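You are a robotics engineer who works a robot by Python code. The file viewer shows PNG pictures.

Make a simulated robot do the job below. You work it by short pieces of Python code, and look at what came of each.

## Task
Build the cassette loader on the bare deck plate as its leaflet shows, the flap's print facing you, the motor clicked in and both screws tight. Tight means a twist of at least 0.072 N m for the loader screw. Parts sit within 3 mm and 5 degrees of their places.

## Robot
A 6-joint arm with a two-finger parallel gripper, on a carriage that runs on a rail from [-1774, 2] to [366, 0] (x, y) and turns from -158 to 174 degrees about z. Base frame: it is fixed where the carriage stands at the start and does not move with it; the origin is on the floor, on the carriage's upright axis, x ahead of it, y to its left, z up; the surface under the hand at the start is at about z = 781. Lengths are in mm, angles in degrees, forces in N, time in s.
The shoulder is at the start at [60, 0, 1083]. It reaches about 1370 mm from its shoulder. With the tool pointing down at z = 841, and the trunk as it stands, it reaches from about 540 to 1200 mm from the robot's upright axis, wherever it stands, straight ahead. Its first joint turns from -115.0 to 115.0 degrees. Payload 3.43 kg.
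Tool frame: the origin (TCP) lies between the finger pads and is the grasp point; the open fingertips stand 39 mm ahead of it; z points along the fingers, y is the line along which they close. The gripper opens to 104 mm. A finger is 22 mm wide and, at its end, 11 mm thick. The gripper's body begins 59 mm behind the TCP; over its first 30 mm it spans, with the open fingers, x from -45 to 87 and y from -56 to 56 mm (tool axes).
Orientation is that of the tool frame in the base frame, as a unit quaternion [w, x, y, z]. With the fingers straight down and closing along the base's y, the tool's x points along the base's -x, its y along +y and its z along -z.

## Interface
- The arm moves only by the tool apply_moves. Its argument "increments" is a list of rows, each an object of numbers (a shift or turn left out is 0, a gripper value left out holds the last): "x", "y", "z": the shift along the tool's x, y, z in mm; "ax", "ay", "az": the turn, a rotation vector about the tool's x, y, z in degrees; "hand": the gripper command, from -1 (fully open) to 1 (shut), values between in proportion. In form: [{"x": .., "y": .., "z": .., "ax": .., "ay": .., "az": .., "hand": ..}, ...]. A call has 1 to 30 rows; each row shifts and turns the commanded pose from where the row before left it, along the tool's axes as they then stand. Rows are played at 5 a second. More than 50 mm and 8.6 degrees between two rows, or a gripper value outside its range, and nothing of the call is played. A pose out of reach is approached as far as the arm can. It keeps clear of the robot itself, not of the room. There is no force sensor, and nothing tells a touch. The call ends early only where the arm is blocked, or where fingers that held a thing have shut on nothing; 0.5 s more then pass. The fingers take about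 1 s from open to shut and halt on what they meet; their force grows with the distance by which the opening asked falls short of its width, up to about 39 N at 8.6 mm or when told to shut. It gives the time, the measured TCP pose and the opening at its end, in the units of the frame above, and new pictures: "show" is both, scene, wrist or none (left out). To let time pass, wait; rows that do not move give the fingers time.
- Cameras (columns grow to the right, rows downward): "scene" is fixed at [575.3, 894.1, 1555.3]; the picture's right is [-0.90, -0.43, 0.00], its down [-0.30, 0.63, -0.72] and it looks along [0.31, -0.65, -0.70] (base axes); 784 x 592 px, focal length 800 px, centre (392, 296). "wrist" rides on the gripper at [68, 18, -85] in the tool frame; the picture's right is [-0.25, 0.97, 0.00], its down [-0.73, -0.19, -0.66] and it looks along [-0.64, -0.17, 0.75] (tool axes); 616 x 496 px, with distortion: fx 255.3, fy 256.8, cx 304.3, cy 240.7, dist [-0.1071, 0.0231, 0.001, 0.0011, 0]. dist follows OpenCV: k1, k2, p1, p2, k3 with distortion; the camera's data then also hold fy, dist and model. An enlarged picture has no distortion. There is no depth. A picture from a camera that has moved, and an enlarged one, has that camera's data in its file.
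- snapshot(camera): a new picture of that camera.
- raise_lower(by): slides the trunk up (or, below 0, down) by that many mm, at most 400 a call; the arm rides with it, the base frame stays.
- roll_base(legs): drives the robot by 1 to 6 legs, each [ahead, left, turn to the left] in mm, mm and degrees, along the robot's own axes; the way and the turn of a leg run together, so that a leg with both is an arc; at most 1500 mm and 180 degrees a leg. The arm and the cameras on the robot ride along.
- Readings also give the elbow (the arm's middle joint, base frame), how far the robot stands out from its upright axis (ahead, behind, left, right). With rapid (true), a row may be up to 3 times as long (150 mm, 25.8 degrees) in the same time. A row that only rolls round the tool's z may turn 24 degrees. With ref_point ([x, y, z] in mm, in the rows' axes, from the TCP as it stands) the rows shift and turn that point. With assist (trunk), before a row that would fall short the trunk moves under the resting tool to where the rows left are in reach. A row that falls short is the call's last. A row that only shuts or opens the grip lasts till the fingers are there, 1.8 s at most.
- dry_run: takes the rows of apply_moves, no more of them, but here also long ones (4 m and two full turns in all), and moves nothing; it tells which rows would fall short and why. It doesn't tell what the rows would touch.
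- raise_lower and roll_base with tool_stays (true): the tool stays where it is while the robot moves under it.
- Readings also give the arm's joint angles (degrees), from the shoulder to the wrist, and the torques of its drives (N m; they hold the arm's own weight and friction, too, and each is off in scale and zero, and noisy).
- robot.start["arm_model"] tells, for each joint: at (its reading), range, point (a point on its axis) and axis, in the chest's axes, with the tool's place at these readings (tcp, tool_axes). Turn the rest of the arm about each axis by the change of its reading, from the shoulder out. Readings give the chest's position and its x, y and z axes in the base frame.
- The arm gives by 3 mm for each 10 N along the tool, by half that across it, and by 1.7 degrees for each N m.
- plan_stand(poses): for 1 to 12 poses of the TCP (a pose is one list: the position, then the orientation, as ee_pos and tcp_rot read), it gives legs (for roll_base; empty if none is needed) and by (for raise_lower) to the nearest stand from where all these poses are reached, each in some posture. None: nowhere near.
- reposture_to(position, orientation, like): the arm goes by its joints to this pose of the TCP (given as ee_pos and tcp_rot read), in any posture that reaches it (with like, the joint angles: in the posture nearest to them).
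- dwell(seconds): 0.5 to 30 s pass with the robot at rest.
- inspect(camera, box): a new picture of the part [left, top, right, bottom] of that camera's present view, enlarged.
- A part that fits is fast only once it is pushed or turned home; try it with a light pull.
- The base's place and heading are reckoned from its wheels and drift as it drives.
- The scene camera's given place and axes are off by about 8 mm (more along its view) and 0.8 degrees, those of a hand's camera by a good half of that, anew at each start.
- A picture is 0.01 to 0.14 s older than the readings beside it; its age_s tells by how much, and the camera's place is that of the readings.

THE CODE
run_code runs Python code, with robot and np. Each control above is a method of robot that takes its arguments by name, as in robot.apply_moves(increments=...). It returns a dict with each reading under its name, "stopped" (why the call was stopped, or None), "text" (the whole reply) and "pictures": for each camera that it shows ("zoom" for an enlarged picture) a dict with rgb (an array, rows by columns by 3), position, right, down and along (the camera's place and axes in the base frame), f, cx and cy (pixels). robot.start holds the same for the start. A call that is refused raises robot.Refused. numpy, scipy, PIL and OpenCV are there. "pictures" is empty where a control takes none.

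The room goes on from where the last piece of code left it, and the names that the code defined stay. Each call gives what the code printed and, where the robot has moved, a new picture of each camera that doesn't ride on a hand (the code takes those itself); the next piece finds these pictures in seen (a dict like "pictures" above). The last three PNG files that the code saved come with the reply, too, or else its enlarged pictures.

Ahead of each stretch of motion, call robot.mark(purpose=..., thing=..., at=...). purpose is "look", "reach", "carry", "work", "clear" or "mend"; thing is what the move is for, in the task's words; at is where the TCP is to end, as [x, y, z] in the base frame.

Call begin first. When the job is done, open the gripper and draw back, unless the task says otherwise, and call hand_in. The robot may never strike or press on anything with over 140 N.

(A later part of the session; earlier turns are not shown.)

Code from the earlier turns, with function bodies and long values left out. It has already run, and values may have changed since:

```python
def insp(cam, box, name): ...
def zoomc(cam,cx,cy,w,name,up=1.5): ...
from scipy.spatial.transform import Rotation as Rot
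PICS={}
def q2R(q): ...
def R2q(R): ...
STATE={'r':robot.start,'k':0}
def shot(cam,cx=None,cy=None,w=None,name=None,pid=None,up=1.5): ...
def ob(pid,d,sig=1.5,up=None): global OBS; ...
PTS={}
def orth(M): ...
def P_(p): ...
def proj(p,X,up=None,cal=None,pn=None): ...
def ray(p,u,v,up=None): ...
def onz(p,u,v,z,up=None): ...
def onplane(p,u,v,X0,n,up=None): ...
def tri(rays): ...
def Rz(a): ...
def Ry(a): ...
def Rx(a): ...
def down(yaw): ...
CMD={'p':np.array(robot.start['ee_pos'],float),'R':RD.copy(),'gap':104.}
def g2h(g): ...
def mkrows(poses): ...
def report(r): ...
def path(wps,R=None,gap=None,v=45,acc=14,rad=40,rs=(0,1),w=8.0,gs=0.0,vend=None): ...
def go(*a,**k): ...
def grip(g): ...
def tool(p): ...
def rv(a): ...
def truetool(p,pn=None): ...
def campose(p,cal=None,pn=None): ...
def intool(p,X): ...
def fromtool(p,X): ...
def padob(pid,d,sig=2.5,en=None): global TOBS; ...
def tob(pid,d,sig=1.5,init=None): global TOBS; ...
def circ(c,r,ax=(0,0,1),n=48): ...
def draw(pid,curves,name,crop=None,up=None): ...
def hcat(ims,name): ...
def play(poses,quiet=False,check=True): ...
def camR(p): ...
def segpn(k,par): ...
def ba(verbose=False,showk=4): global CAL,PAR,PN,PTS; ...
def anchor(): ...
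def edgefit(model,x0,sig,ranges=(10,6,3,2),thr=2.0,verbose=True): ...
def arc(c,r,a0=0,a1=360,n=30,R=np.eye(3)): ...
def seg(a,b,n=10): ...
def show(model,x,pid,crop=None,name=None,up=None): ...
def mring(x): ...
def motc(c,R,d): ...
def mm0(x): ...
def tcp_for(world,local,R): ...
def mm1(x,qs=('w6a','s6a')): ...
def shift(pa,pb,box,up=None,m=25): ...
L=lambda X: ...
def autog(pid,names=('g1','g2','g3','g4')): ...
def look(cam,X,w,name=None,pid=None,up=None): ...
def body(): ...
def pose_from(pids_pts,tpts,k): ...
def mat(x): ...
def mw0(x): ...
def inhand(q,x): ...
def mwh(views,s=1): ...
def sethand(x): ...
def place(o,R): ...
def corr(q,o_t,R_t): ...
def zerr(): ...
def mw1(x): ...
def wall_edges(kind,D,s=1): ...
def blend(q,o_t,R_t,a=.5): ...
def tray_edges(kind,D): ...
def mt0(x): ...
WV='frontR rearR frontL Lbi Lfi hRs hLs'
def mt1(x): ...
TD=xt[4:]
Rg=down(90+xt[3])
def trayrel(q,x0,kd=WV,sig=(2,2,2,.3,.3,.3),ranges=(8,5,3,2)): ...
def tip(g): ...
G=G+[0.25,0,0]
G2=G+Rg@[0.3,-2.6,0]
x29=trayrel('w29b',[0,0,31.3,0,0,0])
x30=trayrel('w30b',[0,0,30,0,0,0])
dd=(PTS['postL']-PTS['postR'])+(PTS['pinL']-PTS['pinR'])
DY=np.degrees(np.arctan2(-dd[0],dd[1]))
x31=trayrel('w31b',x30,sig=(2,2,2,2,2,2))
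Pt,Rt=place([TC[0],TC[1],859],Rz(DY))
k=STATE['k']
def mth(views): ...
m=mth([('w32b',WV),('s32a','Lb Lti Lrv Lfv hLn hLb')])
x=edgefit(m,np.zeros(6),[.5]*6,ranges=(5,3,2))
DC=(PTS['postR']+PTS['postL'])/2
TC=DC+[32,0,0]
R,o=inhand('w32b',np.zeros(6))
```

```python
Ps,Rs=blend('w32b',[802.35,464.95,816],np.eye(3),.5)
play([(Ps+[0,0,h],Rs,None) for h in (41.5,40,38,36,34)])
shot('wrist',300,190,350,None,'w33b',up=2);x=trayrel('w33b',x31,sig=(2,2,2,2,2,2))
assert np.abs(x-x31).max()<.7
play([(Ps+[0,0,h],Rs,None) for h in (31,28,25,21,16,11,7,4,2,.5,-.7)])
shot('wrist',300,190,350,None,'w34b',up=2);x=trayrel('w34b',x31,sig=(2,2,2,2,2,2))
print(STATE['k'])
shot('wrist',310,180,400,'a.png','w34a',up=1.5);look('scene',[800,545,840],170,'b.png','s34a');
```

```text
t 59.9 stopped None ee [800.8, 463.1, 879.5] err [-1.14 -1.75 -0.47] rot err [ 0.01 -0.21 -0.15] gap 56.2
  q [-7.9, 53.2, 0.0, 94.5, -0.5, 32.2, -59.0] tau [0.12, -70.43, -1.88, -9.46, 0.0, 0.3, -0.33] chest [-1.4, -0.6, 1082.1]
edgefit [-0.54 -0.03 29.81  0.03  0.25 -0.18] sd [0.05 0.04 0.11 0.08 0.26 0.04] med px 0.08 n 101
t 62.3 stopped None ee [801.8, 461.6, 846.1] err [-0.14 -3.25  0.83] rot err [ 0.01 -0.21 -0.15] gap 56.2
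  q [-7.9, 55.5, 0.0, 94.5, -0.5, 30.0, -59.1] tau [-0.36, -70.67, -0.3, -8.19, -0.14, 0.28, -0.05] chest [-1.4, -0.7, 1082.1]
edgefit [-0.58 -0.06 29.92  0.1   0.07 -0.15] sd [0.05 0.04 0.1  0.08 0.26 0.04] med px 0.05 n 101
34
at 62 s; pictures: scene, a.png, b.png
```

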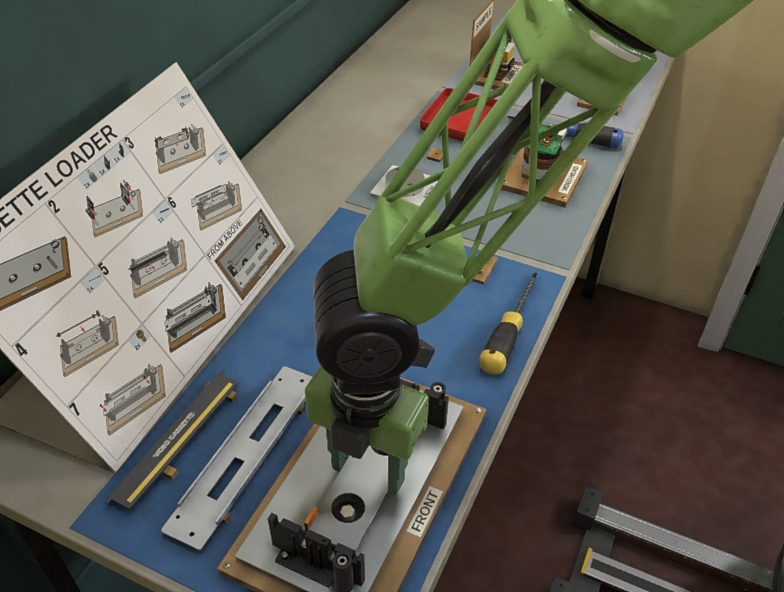

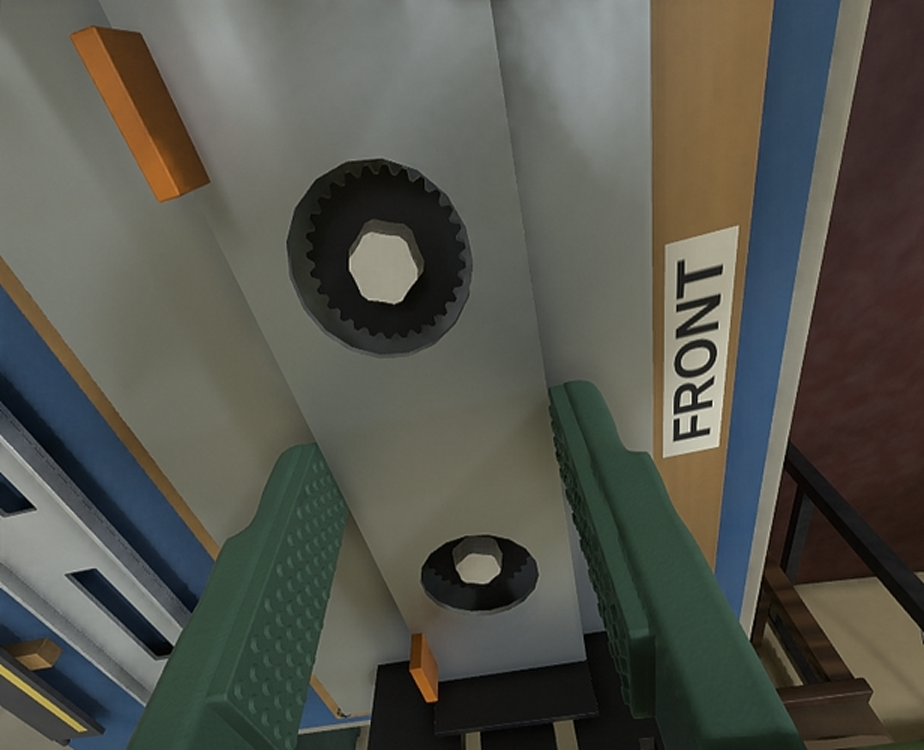

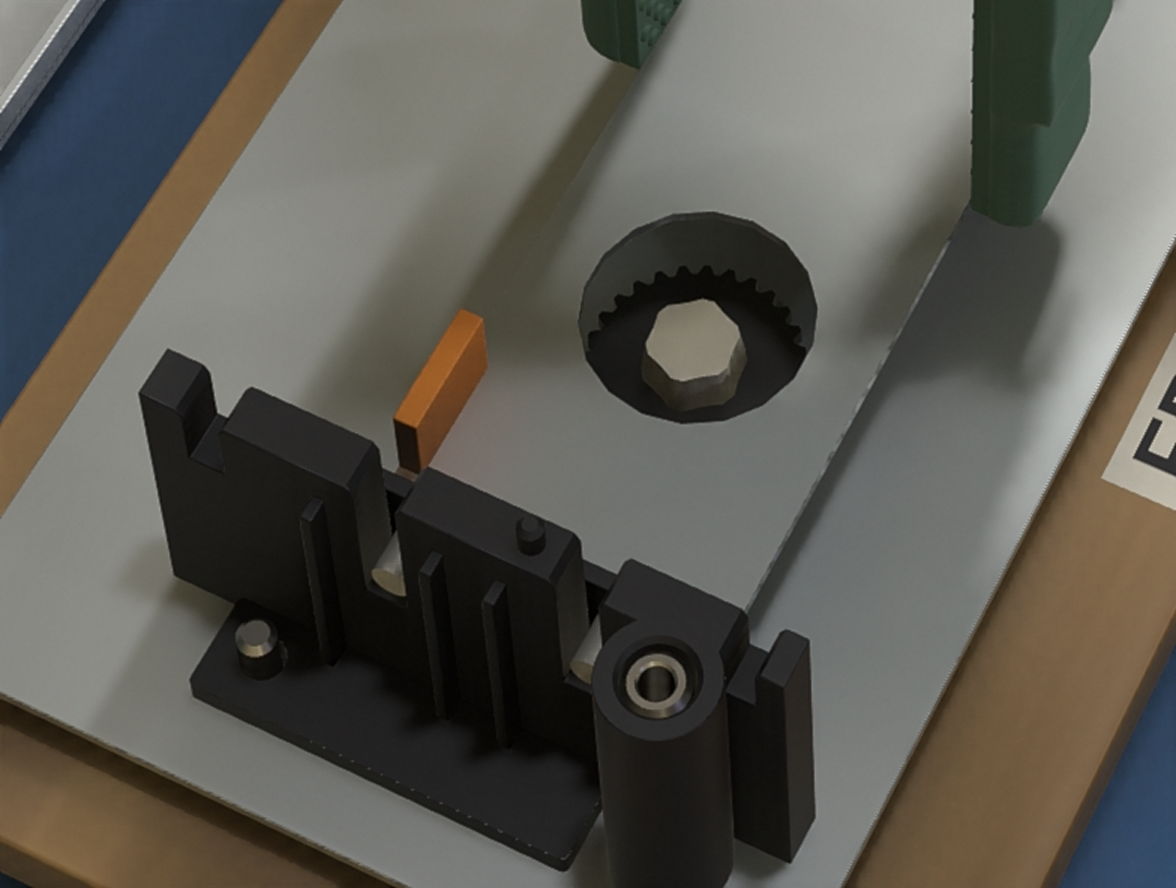

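```python
ob('w34a',dict(lbRR=(665,244),lbFR=(739,226),lbFL=(718,447),lbRL=(663,458),reelR=(383,268),reelL=(477,568)),1.2)
def sil(q,A,B,r,n=20):
    c=campose(PICS[q])[1];A=np.array(A);B=np.array(B);nn=np.cross(B-A,A-c);nn/=np.linalg.norm(nn);return [(q,seg(A+s*r*nn,B+s*r*nn,n)) for s in(1,-1)]
E=PTS['shEnd'];g=onz('s0c',1010,155,E[2]);print(E,g)
def ms0(x):
    f=lambda y:np.array([x[0]+x[2]*(y-190),y,x[1]+x[3]*(y-190)])
    return sil('s0c',f(125),f(250),x[4])+sil('w26a',f(125),f(220),x[4])+sil('s26a',f(125),f(250),x[4])+sil('w0e',f(125),f(250),x[4])
sl=(E[0]-g[0])/(E[1]-g[1]);xs=edgefit(ms0,[E[0]+sl*(190-E[1]),E[2],sl,0,2.5],[2,2,.02,.003,.3],ranges=(6,4,3,2))
A=np.array([xs[0],190,xs[1]]);u=np.array([xs[2],1,xs[3]]);u/=np.linalg.norm(u)
def along(q,a,b):
    X,e=tri([ray(q,a,b),(A,u)]);return round(float((X-A)@u),2),round(e[0],2)
print('end',along('s0c',521,826),along('s4a',42,296),along('w0e',1083,299))
print('left gear +y face',along('s4a',70,258),along('w0e',1044,306),'-y face',along('w0e',1017,312))
print('right gear +y',along('s0c',960,222),along('s2a',153,815),along('w0e',263,454),'-y',along('w0e',236,459),along('w2',886,488))
print('big +y',along('s0c',1010,155),along('s2a',222,723),along('w0e',165,473),'-y',along('w0e',136,478))
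```

```text
[945.94 298.72 801.27] [945.51  74.02 801.27]
edgefit [945.4  801.81  -0.     0.     1.06] sd [0.04 0.07 0.   0.   0.02] med px 0.22 n 158
end (109.34, 0.11) (109.6, 0.15) (108.59, 0.0)
left gear +y face (101.48, 0.13) (99.65, 0.05) -y face (93.38, 0.05)
right gear +y (-90.1, 0.06) (-90.0, 0.12) (-91.8, 0.08) -y (-98.86, 0.1) (-98.35, 0.14)
big +y (-115.63, 0.06) (-115.35, 0.02) (-117.6, 0.03) -y (-125.28, 0.09)
at 62 s; pictures: none, as the robot has not moved
```

```python
robot.mark(purpose='clear',thing='cassette tray',at=(Ps+[0,0,50]).tolist())
grip(66)
G=np.array([945.5,187,815.2])
robot.mark(purpose='reach',thing='gear shaft',at=G.tolist())
go([[Ps[0],Ps[1],910],[G[0],G[1]+15,910],[G[0],G[1],870],[G[0],G[1],842]],R=down(90),gap=26,gs=.25,rad=[40,35,20])
k=STATE['k'];print(k)
shot('wrist',310,190,370,'a.png','w36a',up=2);look('scene',[945,262,800],130,None,'s36a');look('scene',[945,90,800],130,None,'s36b')
hcat([draw('s36a',[],None,(350,150,900,750)),draw('s36b',[],None,(350,150,900,750))],'b.png')
```

```text
t 62.8 stopped None ee [801.7, 461.5, 846.4] err [-0.24 -3.35  1.13] rot err [ 0.01 -0.21 -0.15] gap 66.5
  q [-7.9, 55.5, 0.0, 94.5, -0.5, 30.0, -59.0] tau [0.1, -70.02, -1.11, -6.91, 0.16, 0.24, -0.25] chest [-1.5, -0.7, 1082.1]
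t 65.7 stopped None ee [946.4, 184.5, 843.3] err [ 0.9 -2.5  1.3] rot err [-0.08 -0.08  0.  ] gap 26.3
  q [12.3, 57.7, 0.0, 88.2, -0.1, 34.0, -79.6] tau [-0.16, -72.5, -1.06, -8.33, 0.03, 0.15, -0.39] chest [-1.5, -0.8, 1082.1]
36
at 66 s; pictures: scene, a.png, b.png
```

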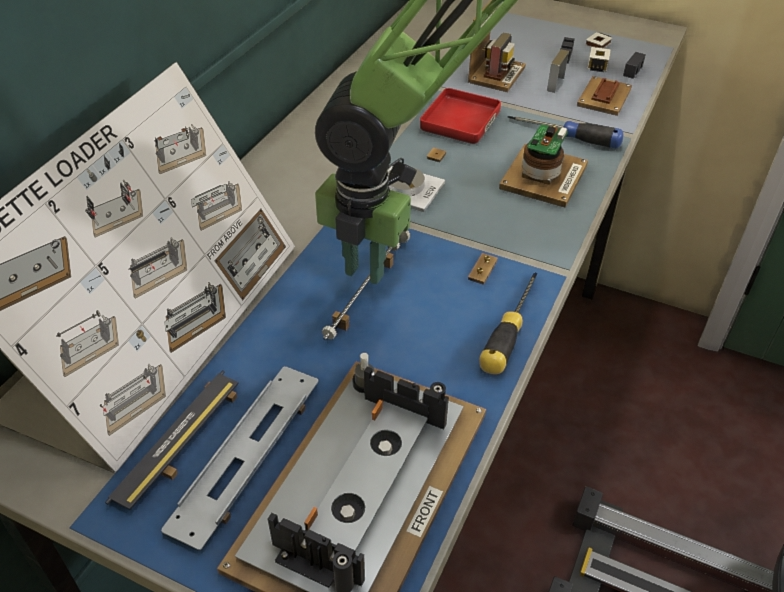

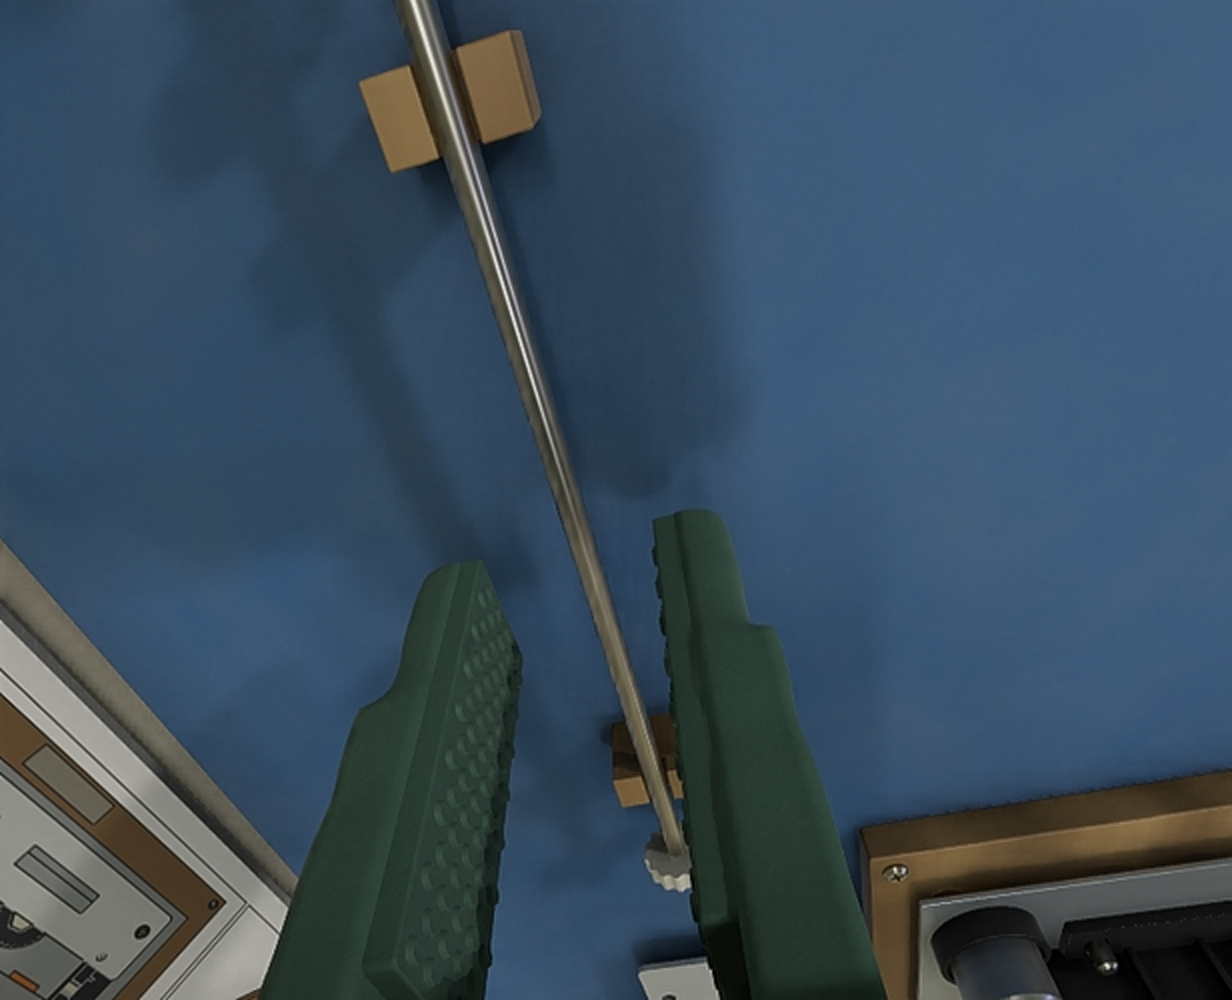

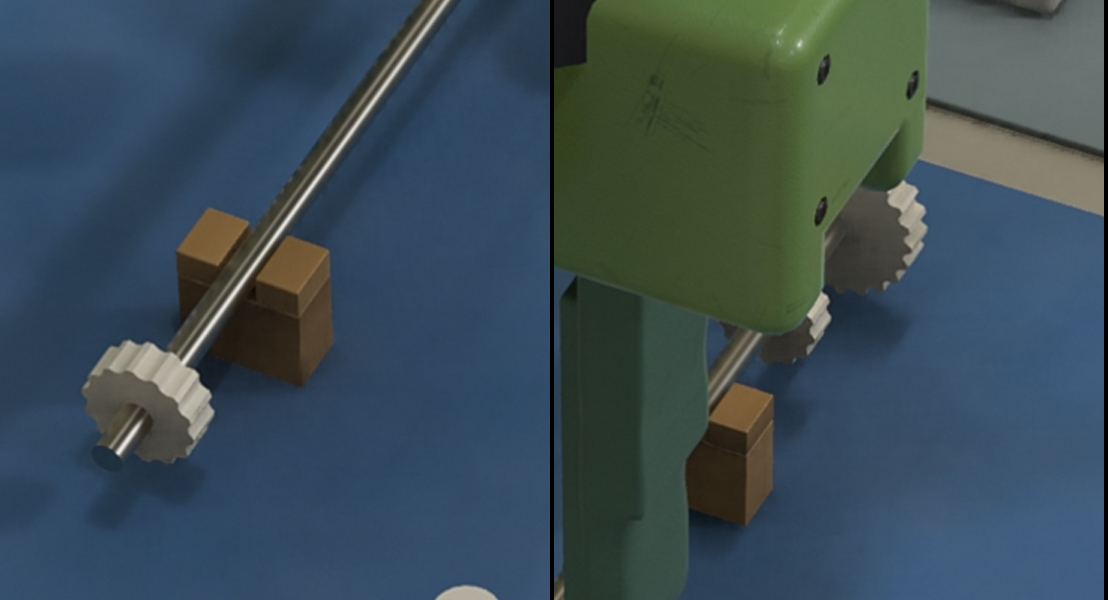

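```python
ob('w36a',dict(bsRR=(896,876),pinR=(1108,969),plRR=(921,906),vb1=(359,82),vb2=(390,172),vb3=(533,129),vb4=(510,30)),1.4)
ob('s18a',dict(vb1=(160,26),vb2=(134,63),vb3=(249,95),vb4=(274,59)),1.3)
ba([]);anchor()
def chroma(q):
    p=dict(PICS[q]);f=p['rgb'].astype(float)+6;c=np.clip((f[...,2]-f[...,0])/(f[...,2]+f[...,0])*400+60,0,255);p['rgb']=np.repeat(c[...,None],3,2).astype(np.uint8);PICS[q+'c']=p;return q+'c'
for q in('s0c','w26a','s26a','w0e','w36a','s36a'): chroma(q)
def ms0(x):
    f=lambda y:np.array([x[0]+x[2]*(y-190),y,x[1]+x[3]*(y-190)])
    return sum([sil(q+'c',f(130),f(240),x[4]) for q in('s0c','w26a','s26a','w0e','w36a','s36a')],[])
xs[4]=2.5;xs=edgefit(ms0,xs,[2,2,.02,.003,.3],ranges=(4,3,2))
A=np.array([xs[0],190,xs[1]]);u=np.array([xs[2],1,xs[3]]);u/=np.linalg.norm(u);print(np.degrees(xs[2:4]))
SG=[(109.4,2.5),(100.5,10),(94.5,10),(-91,10),(-97,10),(-116.5,15),(-122.5,15)]
cs=[circ(A+u*s,r,u) for s,r in SG]
def crop_at(q,X,w,h,up):
    a,b=proj(q,X,up);return (max(0,int(a-w/2)),max(0,int(b-h/2)),int(a+w/2),int(b+h/2))
hcat([draw(q,cs,None,crop_at(q,A+u*s,w,420,up),up) for q,s,w,up in(('w0e',100,300,5),('w0e',-107,460,5),('w2',-107,480,5))],'a.png')
hcat([draw(q,cs,None,crop_at(q,A+u*s,w,420,up),up) for q,s,w,up in(('s36a',100,350,3),('s2a',-107,480,2.5),('w36a',100,200,5))],'b.png')
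```

```text
cost 122.0 dof 417
scene [-0.57 -5.2   6.63 -0.31  0.45 -0.22] [1.4  1.31 1.51 0.06 0.07 0.08]
wrist [ 2.25 -3.33  5.09  0.56  0.26  0.1 ] [0.15 0.66 0.77 0.07 0.06 0.05]
{'pw': 10.73, 'zt': 38.11, 'zb': -31.22, 'dy': 0.79, 'e50': -9.7, 'e38': -11.98, 'Sx': 0.02, 'Sy': 0.03, 'Sz': -0.02, 'Sa': 0.0, 'Sb': 0.0, 'Sc': 0.03, 'e24': -14.55, 'e63': -7.77}
 pn 26 [ 0.05  0.26 -0.02 -0.02 -0.04  0.13]
 pn 32 [ 0.66  0.12 -0.53  0.04 -0.13  0.05]
 pn 34 [-0.06 -0.82  0.01 -0.02 -0.03  0.08]
 pn 36 [0.04 0.07 0.11 0.03 0.03 0.09]
  outlier w1 (1, 1, 'zb') [[-0.65  3.  ]]
  outlier w4a (1, 1, 'zt') [[ 3.07 -2.3 ]]
edgefit [946.   801.4   -0.     0.     1.97] sd [0.03 0.05 0.   0.   0.02] med px 0.28 n 231
[-0.05  0.16]
at 66 s; pictures: a.png, b.png
```

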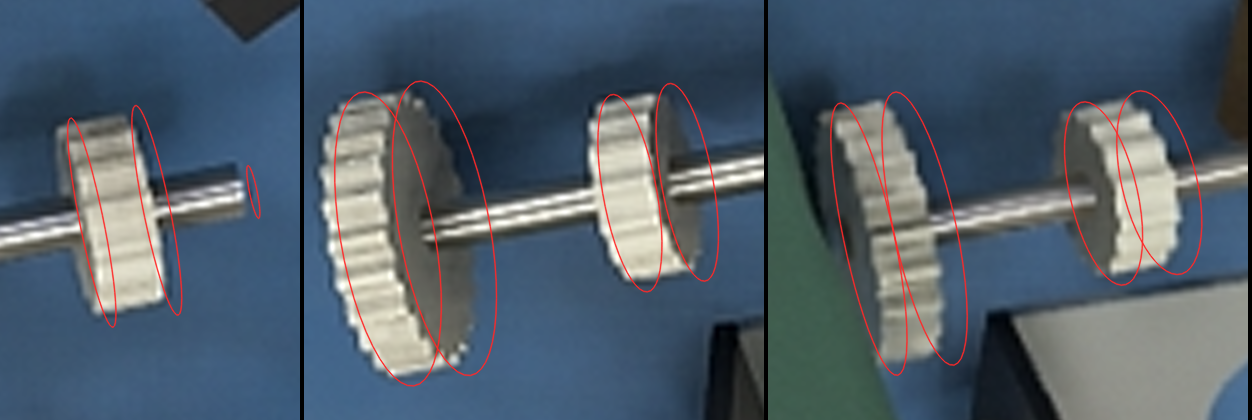

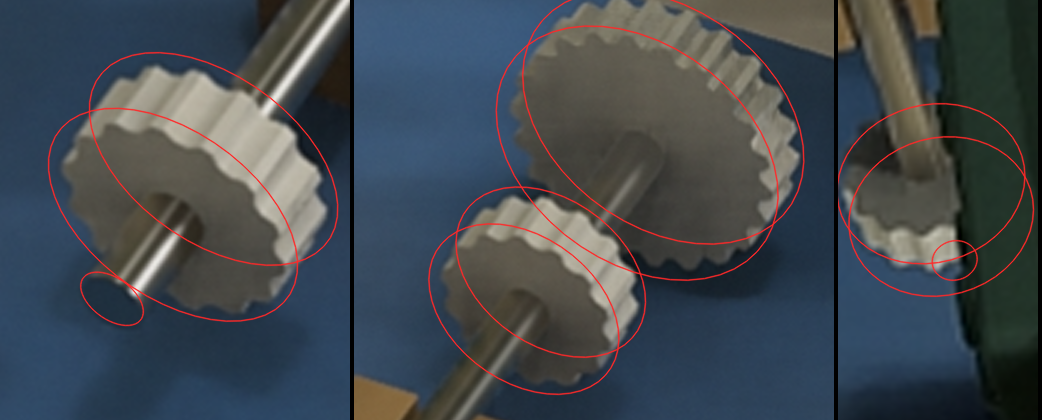

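```python
G=np.array([945.9,187,813.8])
go([G+[0,0,15],G],R=down(89.95),v=14,acc=6,rad=10)
r=grip(0);assert 2<r['finger_gap']<7
HAND={'o':CMD['R'].T@(np.array([945.9,190.45,800.5])-CMD['p']),'R':down(90).T}
SC=np.array([770.38+76,464.9,802.2+40.2+2.5])
Pt,Rt=place([SC[0],SC[1],872],np.eye(3))
robot.mark(purpose='carry',thing='gear shaft',at=(Pt-[0,0,872-SC[2]]).tolist())
go([[G[0],G[1],912],[Pt[0],Pt[1],912],Pt],R=Rt,rs=(.2,.8),rad=[45,20],v=38,acc=9)
k=STATE['k'];print(k)
shot('wrist',310,190,400,'a.png','w39a',up=2);look('scene',[830,540,860],150,'b.png','s39a');
```

```text
t 66.8 stopped None ee [944.5, 185.7, 815.2] err [-1.4 -1.3  1.4] rot err [-0.24 -0.08  0.05] gap 26.3
  q [12.3, 59.5, 0.0, 88.0, -0.1, 32.3, -79.6] tau [0.04, -71.87, -1.06, -9.28, 0.16, 0.05, -0.55] chest [-1.5, -0.7, 1082.1]
t 67.6 stopped None ee [944.6, 185.6, 815.0] err [-1.3 -1.4  1.2] rot err [-0.08 -0.08  0.05] gap 4.7
  q [12.3, 59.5, 0.0, 88.0, -0.1, 32.3, -79.6] tau [-0.87, -72.35, -1.24, -9.11, 0.11, 0.14, -0.38] chest [-1.5, -0.7, 1082.1]
t 71.0 stopped None ee [846.3, 460.4, 885.8] err [-0.08 -1.05  0.5 ] rot err [-0.08 -0.08  0.  ] gap 4.7
  q [-6.2, 54.9, 0.0, 88.6, -0.1, 36.5, -61.0] tau [1.43, -70.79, -0.61, -10.83, 0.12, 0.13, -0.41] chest [-1.5, -0.7, 1082.1]
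39
at 71 s; pictures: scene, a.png, b.png
```

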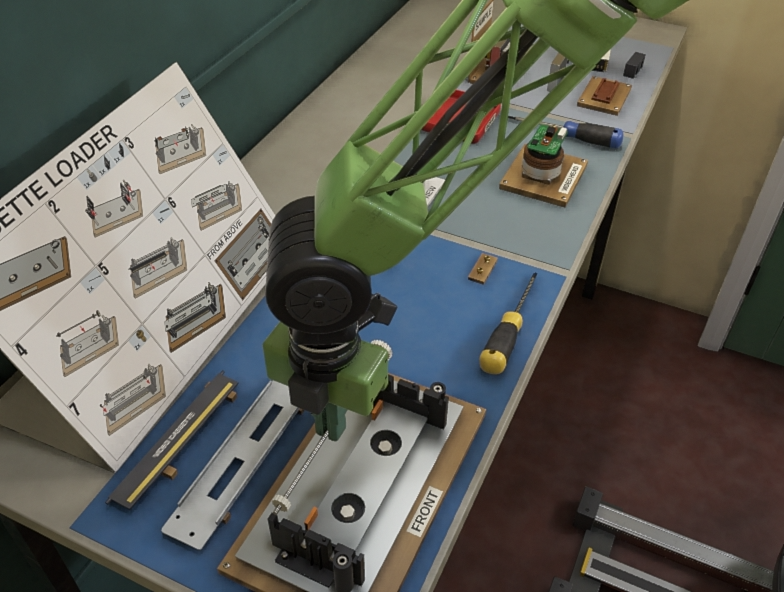

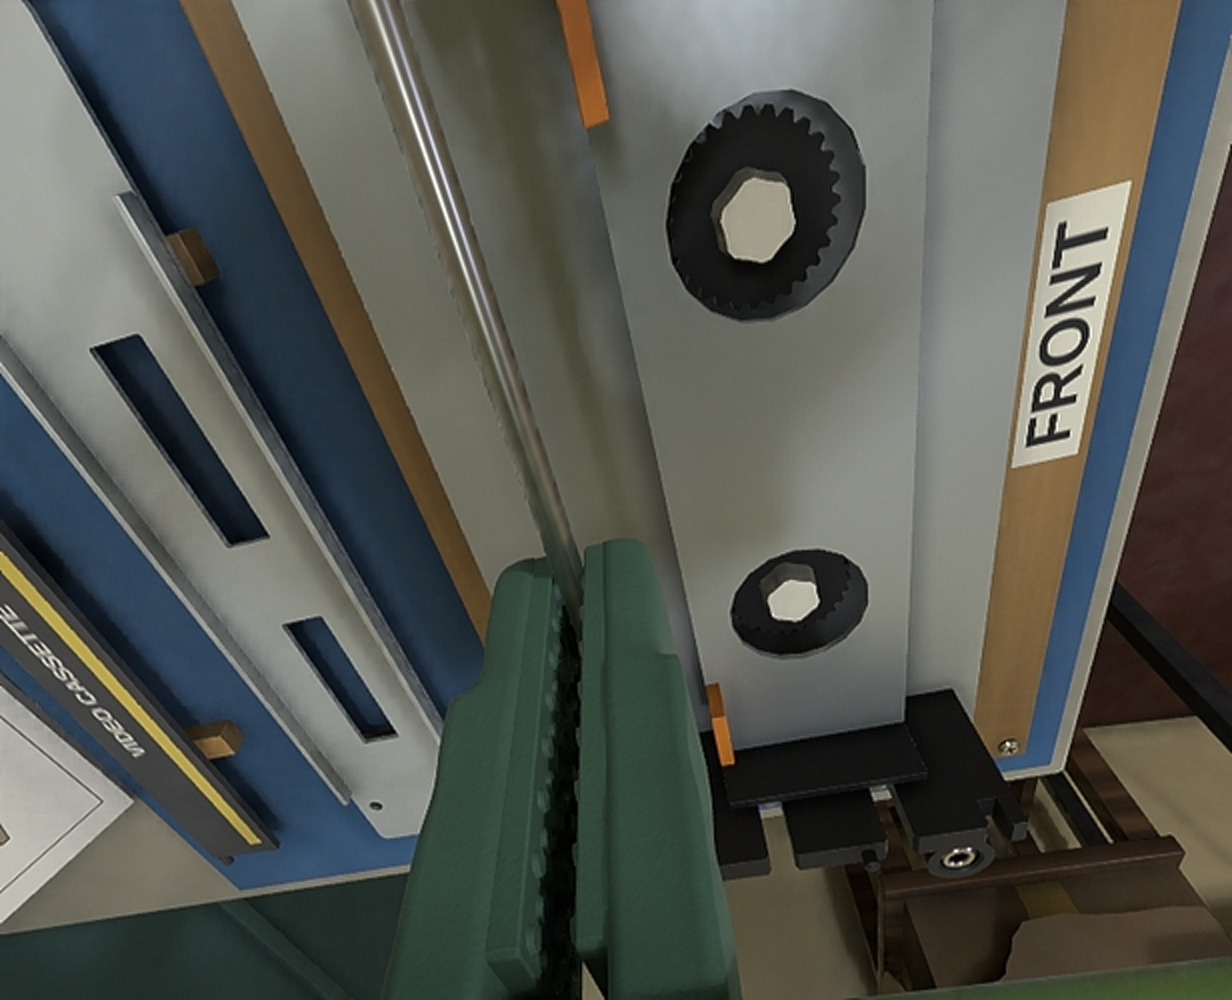

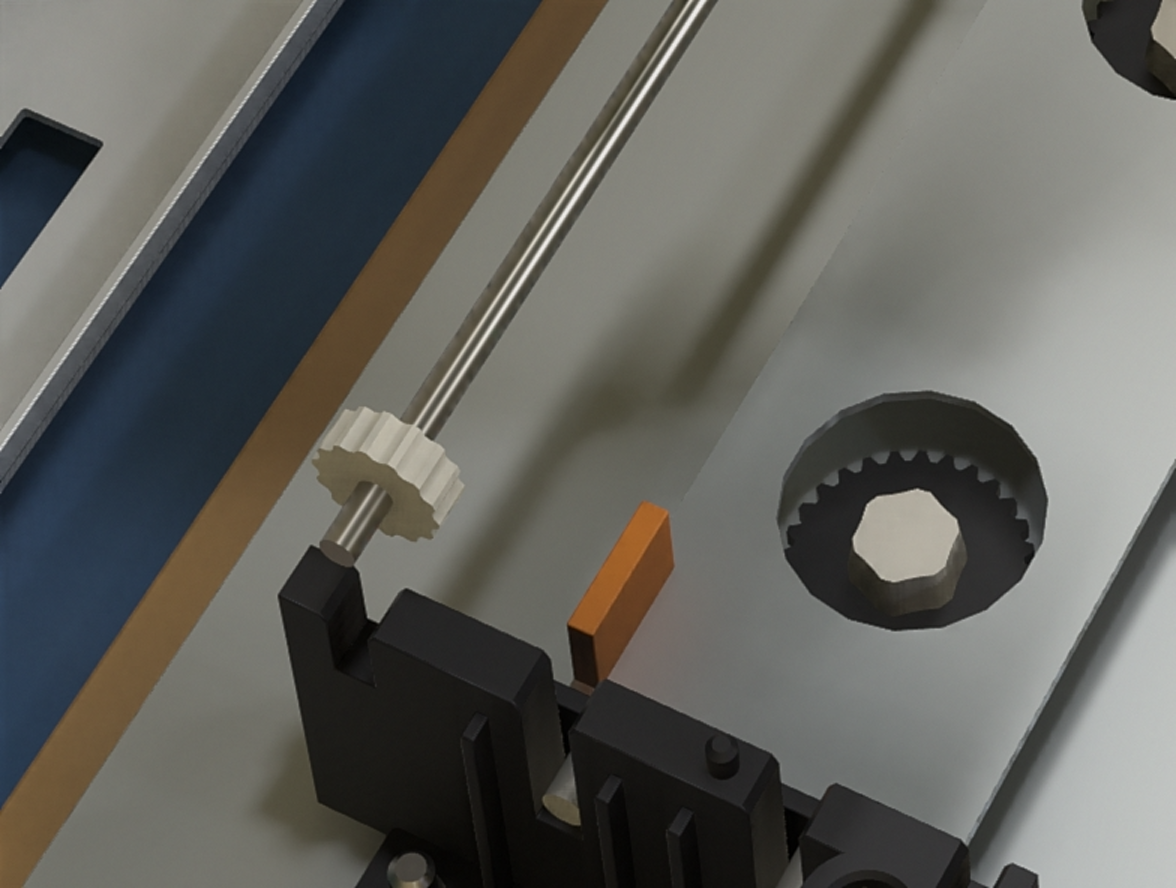

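```python
ob('w39a',dict(lbRR=(1046,203),lbFR=(1132,180),lbFL=(1078,454),lbRL=(1011,469),reelR=(758,220),reelL=(793,600),postL=(959,858),bsFL=(1009,747),tpLR=(376,805),ts1=(90,348),ts2=(140,333),ts3=(283,625),ts4=(322,616),flC=(277,847),flY2=(263,841),flY1=(252,844),dL_pin=(872,866),dL_tfi=(1027,821)),1.3)
ob('s0f',dict(ts1=(856,210),ts2=(900,227),ts3=(679,451),ts4=(725,470)),1.3);ob('s39a',dict(ts3=(24,108),ts4=(105,144),reelL=(906,535)),1.3)
ba(['fl','tp','ts','dL']);anchor()
look('scene',[846,350,870],100,None,'s39b')
def msh(x,qs=('w39a','s39a')):
    R,o=inhand(qs[0],np.r_[x[:4],0,x[4]]);f=lambda s:o+R[:,1]*s
    return sil(qs[0],f(-80),f(-20),2.5)+sil(qs[1],f(25),f(82),2.5)
R,o=inhand('w39a',np.zeros(6));print(o,np.degrees(Rot.from_matrix(R).as_rotvec()),'end pred',proj('s39a',o+R[:,1]*107.75,1.5))
SG=[(107.75,2.5),(98.75,9),(92.75,9),(-92.75,9),(-98.75,9),(-118.4,14),(-124.4,14)]
cs=[circ(o+R[:,1]*s,r,R[:,1]) for s,r in SG]
hcat([draw(q,cs+[c for qq,c in msh(np.zeros(5)) if qq==q],None,cr) for q,cr in(('w39a',(320,0,620,620)),('s39a',(260,60,700,700)),('s39b',(400,200,850,700)))],'a.png')
```

```text
cost 130.2 dof 453
scene [-0.63 -5.2   6.53 -0.31  0.45 -0.23] [1.39 1.3  1.48 0.06 0.07 0.08]
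wrist [ 2.28 -3.34  5.03  0.55  0.25  0.09] [0.14 0.66 0.77 0.07 0.06 0.05]
{'pw': 10.73, 'zt': 38.1, 'zb': -31.25, 'dy': 0.8, 'e50': -9.7, 'e38': -11.98, 'Sx': -0.02, 'Sy': -0.07, 'Sz': -0.06, 'Sa': 0.03, 'Sb': -0.0, 'Sc': 0.02, 'e24': -14.55, 'e63': -7.79}
 pn 32 [ 0.72  0.25 -0.51  0.04 -0.11  0.03]
 pn 34 [ 0.01 -0.72  0.11  0.   -0.01  0.06]
 pn 36 [0.04 0.07 0.12 0.03 0.03 0.09]
 pn 39 [-0.36 -0.73 -0.14  0.08 -0.08  0.11]
  outlier w1 (1, 1, 'zb') [[-0.71  3.02]]
  outlier w4a (1, -1, 'zt') [[-3.02 -0.25]]
  outlier w4a (1, 1, 'zt') [[ 3.13 -2.31]]
tpLF [941.11 594.11 793.64] [0.98 0.76 1.26]
tpLR [966.07 584.12 793.9 ] [0.95 0.77 1.23]
flY1 [1026.01  592.21  795.65] [0.99 0.8  1.23]
flY2 [1020.75  592.47  795.53] [0.99 0.79 1.22]
flC [1017.62  598.42  794.83] [0.99 0.8  1.23]
tpRF [940.92 366.42 793.58] [0.65 0.56 1.15]
tpRR [966.02 376.41 793.55] [0.69 0.59 1.19]
dL_pin [795.59 568.64 859.41] [0.81 0.7  1.15]
dL_tfi [754.69 565.07 854.84] [0.8  0.7  1.14]
ts1 [953.55 410.53 793.52] [0.8  0.63 1.31]
ts2 [939.96 410.59 793.8 ] [0.78 0.62 1.3 ]
ts3 [953.49 494.66 794.11] [0.82 0.67 1.22]
ts4 [939.94 494.61 793.96] [0.8  0.67 1.22]
[845.96 464.13 871.88] [ 0.11 -0.08  0.12] end pred [337.96 548.92]
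at 71 s; pictures: a.png
```

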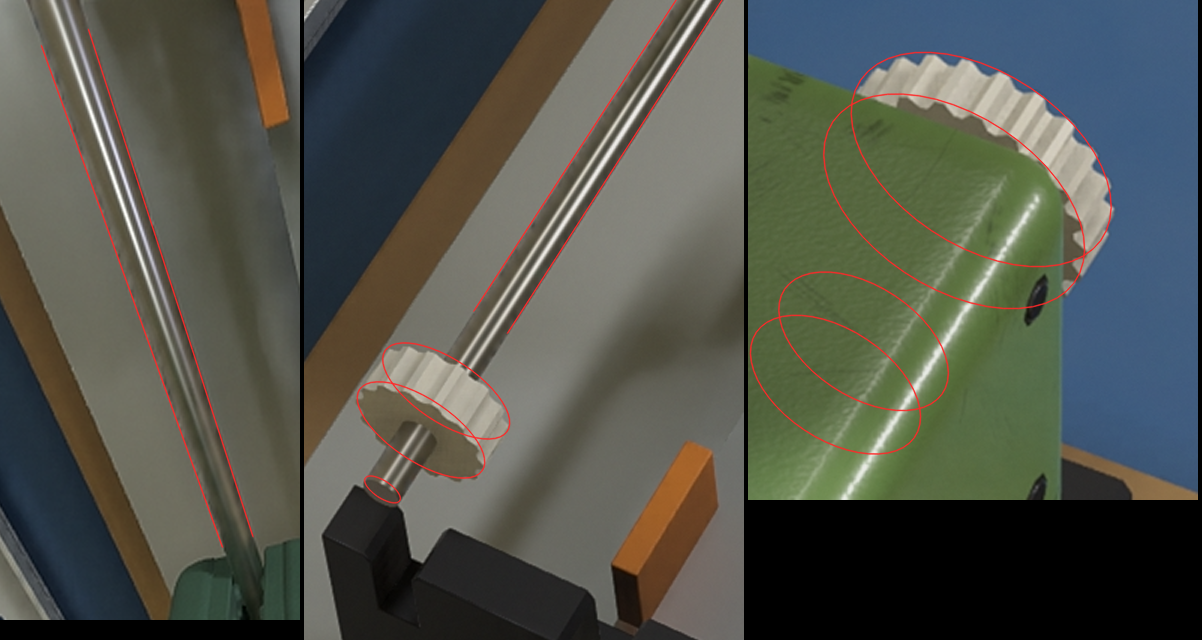

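```python
Ps=CMD['p']+[0.3,0.55,SC[2]-871.9];Rs=CMD['R']
play([(Ps+[0,0,h],Rs,None) for h in (25.5,23,20.5,18,15.5,13)])
k=STATE['k'];look('scene',[846,570,850],100,None,'s40a');look('scene',[846,350,850],100,None,'s40b')
o2=np.array([846.3,465.0,SC[2]+13]);cs=[circ(o2+R[:,1]*s,r,R[:,1]) for s,r in SG]
hcat([draw(q,cs,None,cr) for q,cr in(('s40a',(400,150,850,650)),('s40b',(400,150,850,650)))],'a.png')
```

```text
t 72.4 stopped None ee [845.6, 460.4, 870.6] err [-1.02 -1.53 -0.71] rot err [-0.11 -0.08 -0.02] gap 4.7
  q [-6.2, 55.8, 0.0, 88.5, -0.1, 35.6, -61.0] tau [-0.1, -71.46, -1.44, -9.59, 0.05, 0.26, -0.31] chest [-1.5, -0.7, 1082.1]
at 72 s; pictures: scene, a.png
```

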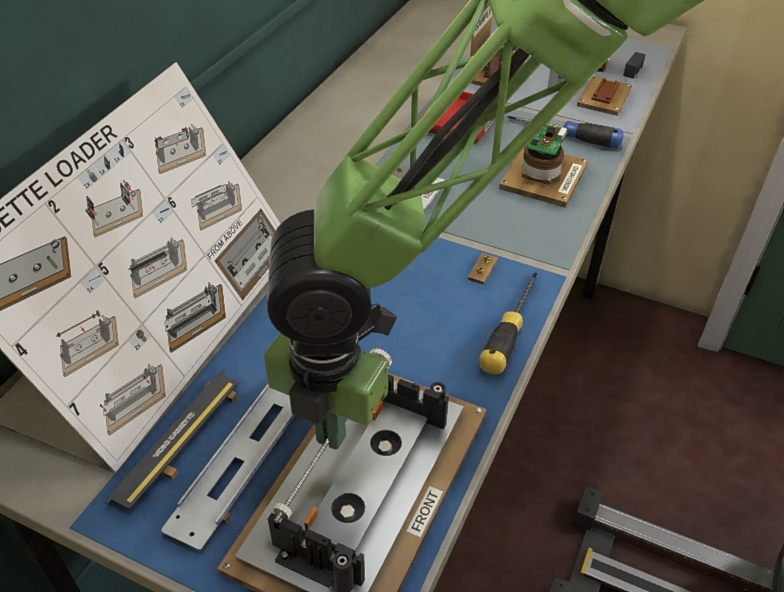

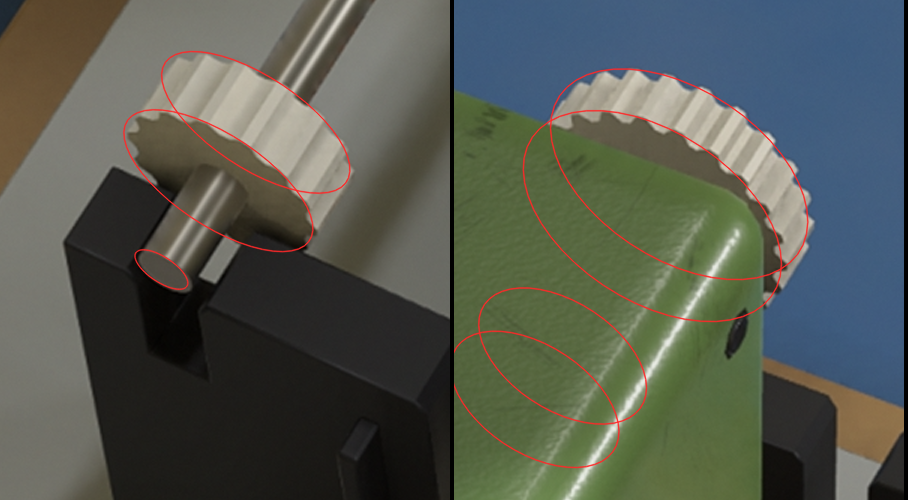

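```python
play([(Ps+[0.15,0,h],Rs,None) for h in (11,9,7,4.5,2.3,.6,-.7)])
k=STATE['k'];print(k);look('scene',[846,570,850],100,None,'s41a');look('scene',[846,350,850],100,None,'s41b')
o2=np.array([846.3,465.0,SC[2]]);cs=[circ(o2+R[:,1]*s,r,R[:,1]) for s,r in SG]
hcat([draw(q,cs,None,cr) for q,cr in(('s41a',(400,250,850,650)),('s41b',(400,250,850,650)))],'a.png')
look('scene',[1030,590,793],70,None,'s41c');look('scene',[1025,410,793],70,None,'s41d')
hcat([draw(q,[],None,(250,150,900,750)) for q in('s41c','s41d')],'b.png')
look('wrist',[1020,490,793],190,'c.png','w41a');
```

```text
t 74.0 stopped None ee [847.0, 460.2, 858.5] err [ 0.23 -1.73  0.89] rot err [-0.27 -0.08 -0.02] gap 4.7
  q [-6.3, 56.7, 0.0, 88.4, -0.3, 35.0, -60.8] tau [0.43, -68.19, -1.18, -9.21, -0.08, 0.22, -0.16] chest [-1.6, -0.7, 1082.2]
41
at 74 s; pictures: scene, a.png, b.png, c.png
```

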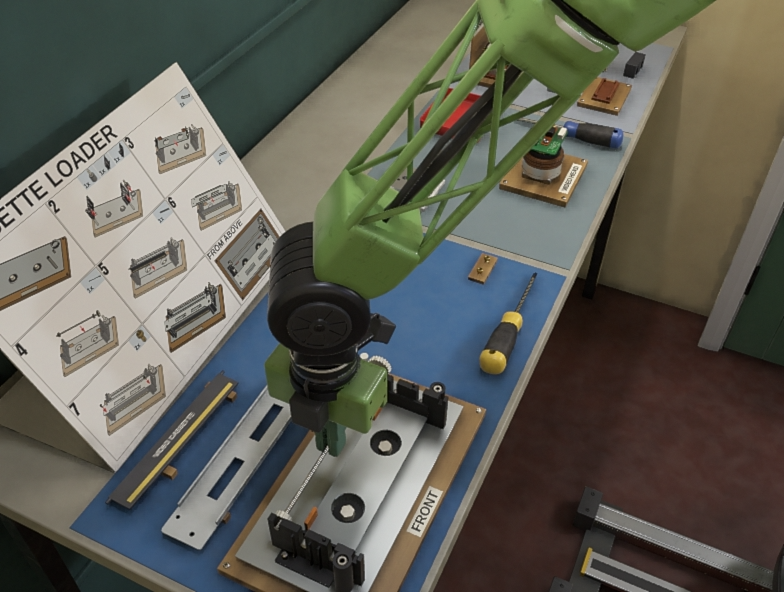

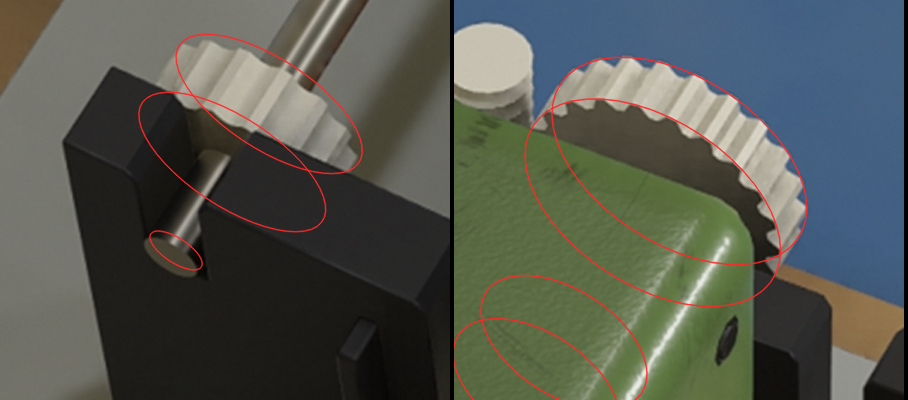

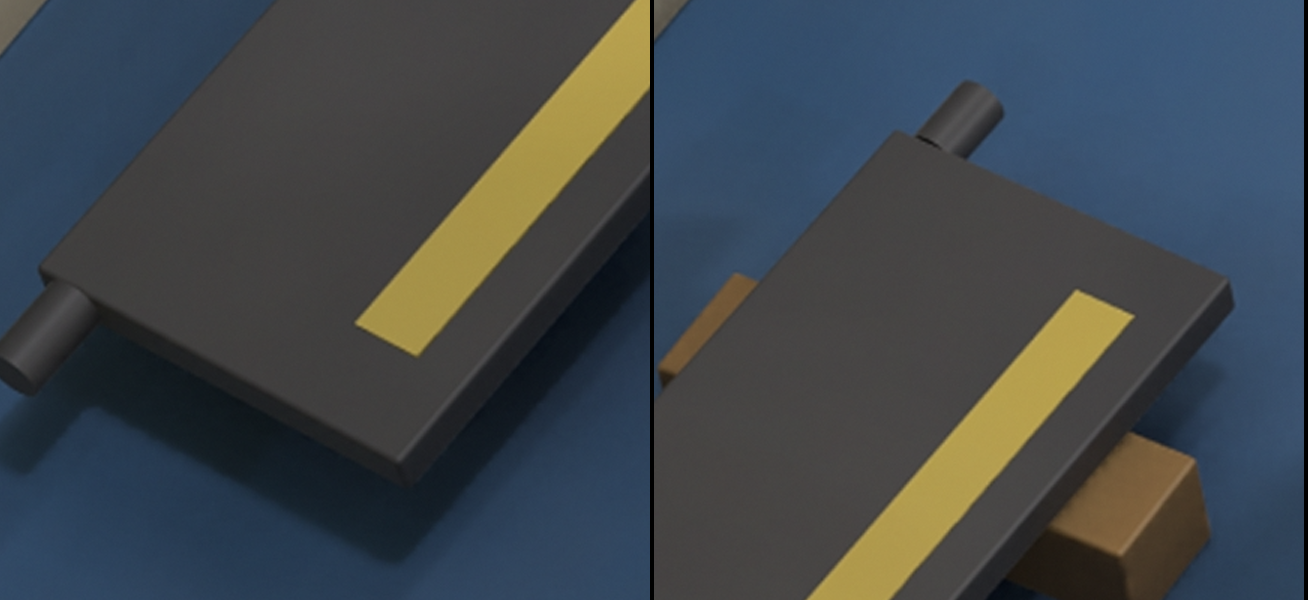

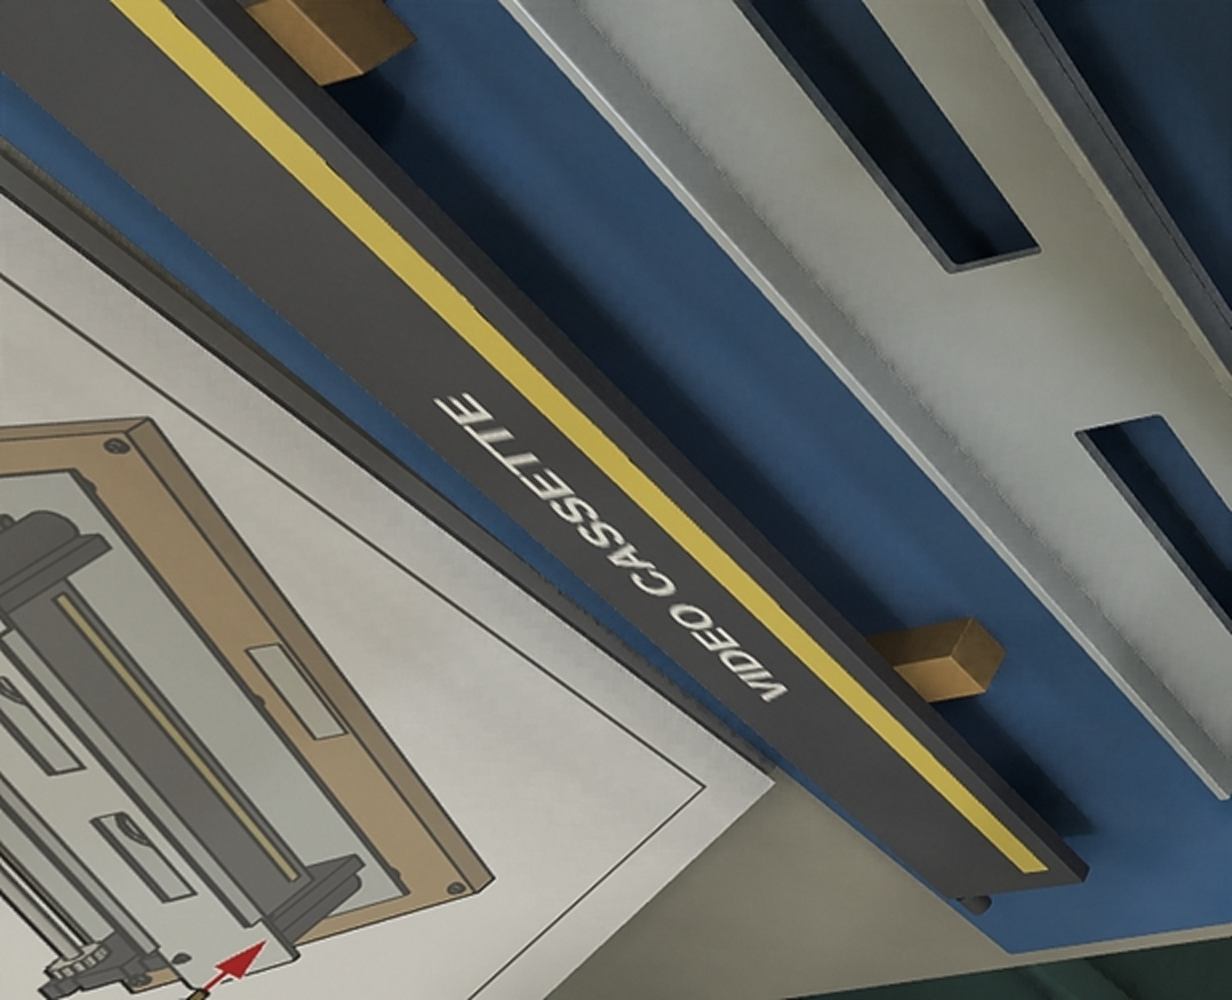

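```python
zf=795.5
c1=onz('s41c',291,418,zf);c2=onz('s41c',651,612,zf);c3=onz('s41d',492,280,zf);c4=onz('s41d',826,431,zf)
print(c1,c2,c3,c4,'yellow',onz('s41c',606,473,zf),onz('s41c',666,506,zf),onz('s41d',673,440,zf),onz('s41d',729,466,zf))
print('pins',onz('s41c',265,524,zf-1.6),onz('s41d',580,250,zf-1.6))
print('leaflet',tri([ray('s0f',135,522),ray('w41a',775,783)]),'blocks',onz('s0f',395,530,792),onz('s0f',668,180,792))
FC=(c1+c2+c3+c4)/4;dd=c1+c2-c3-c4;fy=np.degrees(np.arctan2(-dd[0],dd[1]));print(FC,fy,np.linalg.norm(c1-c2),np.linalg.norm(dd)/2)
print('table edge',onz('s0i',1040,111,782),onz('s0i',1080,120,780),onz('w39a',1128,540,780))
for tilt in (60,70,80):
    Rt=Ry(-tilt)@down(90);H=np.array([761.4,465,847.6]);ht=np.array([0,-12,20])
    Pt=H-Rt@ht
    seq=[([1030,500,815],down(90)),([1030,500,900],down(90)),([850,470,930],Ry(-20)@down(90)),(Pt+[0,0,60],Rt),(Pt,Rt),(Pt-Rt[:,2]*20,Rt),(Pt-Rt[:,2]*20+[0,0,60],Rt)]
    print(tilt,Pt,robot.dry_run(increments=mkrows([(np.array(p,float),R_,None) for p,R_ in seq]))['text'][:110],'body low corner',Pt+Rt@[0,58,-59],'finger low',Pt+Rt@[0,32,27],'cam',Pt+Rt@[70,36,-85])
```

```text
[1046.75  597.72  795.5 ] [1017.15  598.96  795.5 ] [1038.49  401.71  795.5 ] [1008.69  403.1   795.5 ] yellow [1026.09  592.21  795.5 ] [1021.13  592.47  795.5 ] [1018.18  408.61  795.5 ] [1013.2   408.88  795.5 ]
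pins [1044.19  603.92  793.9 ] [1035.27  395.49  793.9 ]
leaflet (array([1067.25,  565.45,  784.97]), [0.13373735480730373, 0.13373735480700952]) blocks [1004.09  542.83  792.  ] [1004.27  422.8   792.  ]
[1027.77  500.37  795.5 ] -2.4434088689819022 29.618247986092854 196.1163220216026
table edge [704.7   31.08 782.  ] [697.34  27.95 780.  ] [695.97 538.85 780.  ]
60 [738.08 465.   847.21] every row is in reach body low corner [657.98 465.   826.48] finger low [745.46 465.   805.99] cam [646.47 395.   858.53]
70 [738.5  465.   843.16] every row is in reach body low corner [663.22 465.   808.84] finger low [752.93 465.   803.86] cam [646.32 395.   838.41]
80 [739.62 465.   839.26] would fall short: row 6, 7 (row 6: the arm would meet the robot's body; short by 5.0 mm and 0.0 degrees; no cl body low corner [671.44 465.   792.38] finger low [760.65 465.   803.05] cam [649.66 395.   818.56]
at 74 s; pictures: scene
```

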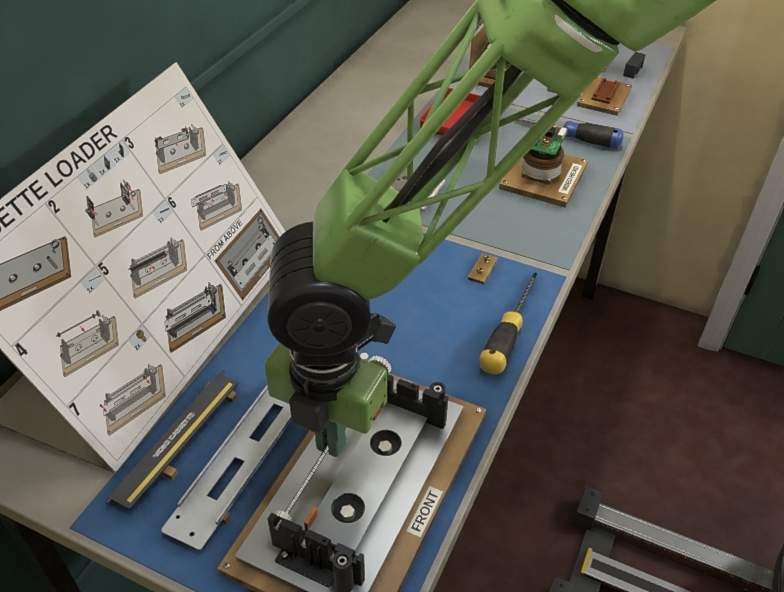

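```python
robot.mark(purpose='clear',thing='gear shaft',at=(Ps+[0,0,30]).tolist())
play([(Ps+[.15,0,0],Rs,None),(Ps+[.15,0,0],Rs,20)])
G=np.array([FC[0],FC[1],814.6])
robot.mark(purpose='reach',thing='flap',at=G.tolist())
go([[Ps[0],Ps[1],900],[G[0]-15,G[1],890],[G[0],G[1],865],[G[0],G[1],836]],R=down(90+fy),gap=41,gs=.2,rad=[25,35,15])
k=STATE['k'];print(k)
shot('wrist',310,190,370,'a.png','w43a',up=2);look('scene',[846,360,840],110,'b.png','s43a',up=1);
```

```text
t 74.7 stopped None ee [847.0, 460.1, 858.5] err [ 0.23 -1.83  0.19] rot err [-0.27 -0.08 -0.02] gap 20.3
  q [-6.3, 56.6, 0.0, 88.4, -0.3, 35.0, -60.8] tau [-0.68, -70.14, -0.84, -8.72, 0.17, 0.16, -0.3] chest [-1.5, -0.7, 1082.1]
t 76.9 stopped None ee [1025.9, 498.5, 835.6] err [-1.87 -1.87 -0.4 ] rot err [-0.08 -0.08 -0.15] gap 40.6
  q [-3.4, 71.3, 0.0, 51.3, -0.2, 57.4, -61.1] tau [1.36, -80.79, -2.73, -13.38, 0.23, 0.15, -0.37] chest [-1.4, -0.7, 1082.1]
43
at 77 s; pictures: scene, a.png, b.png
```

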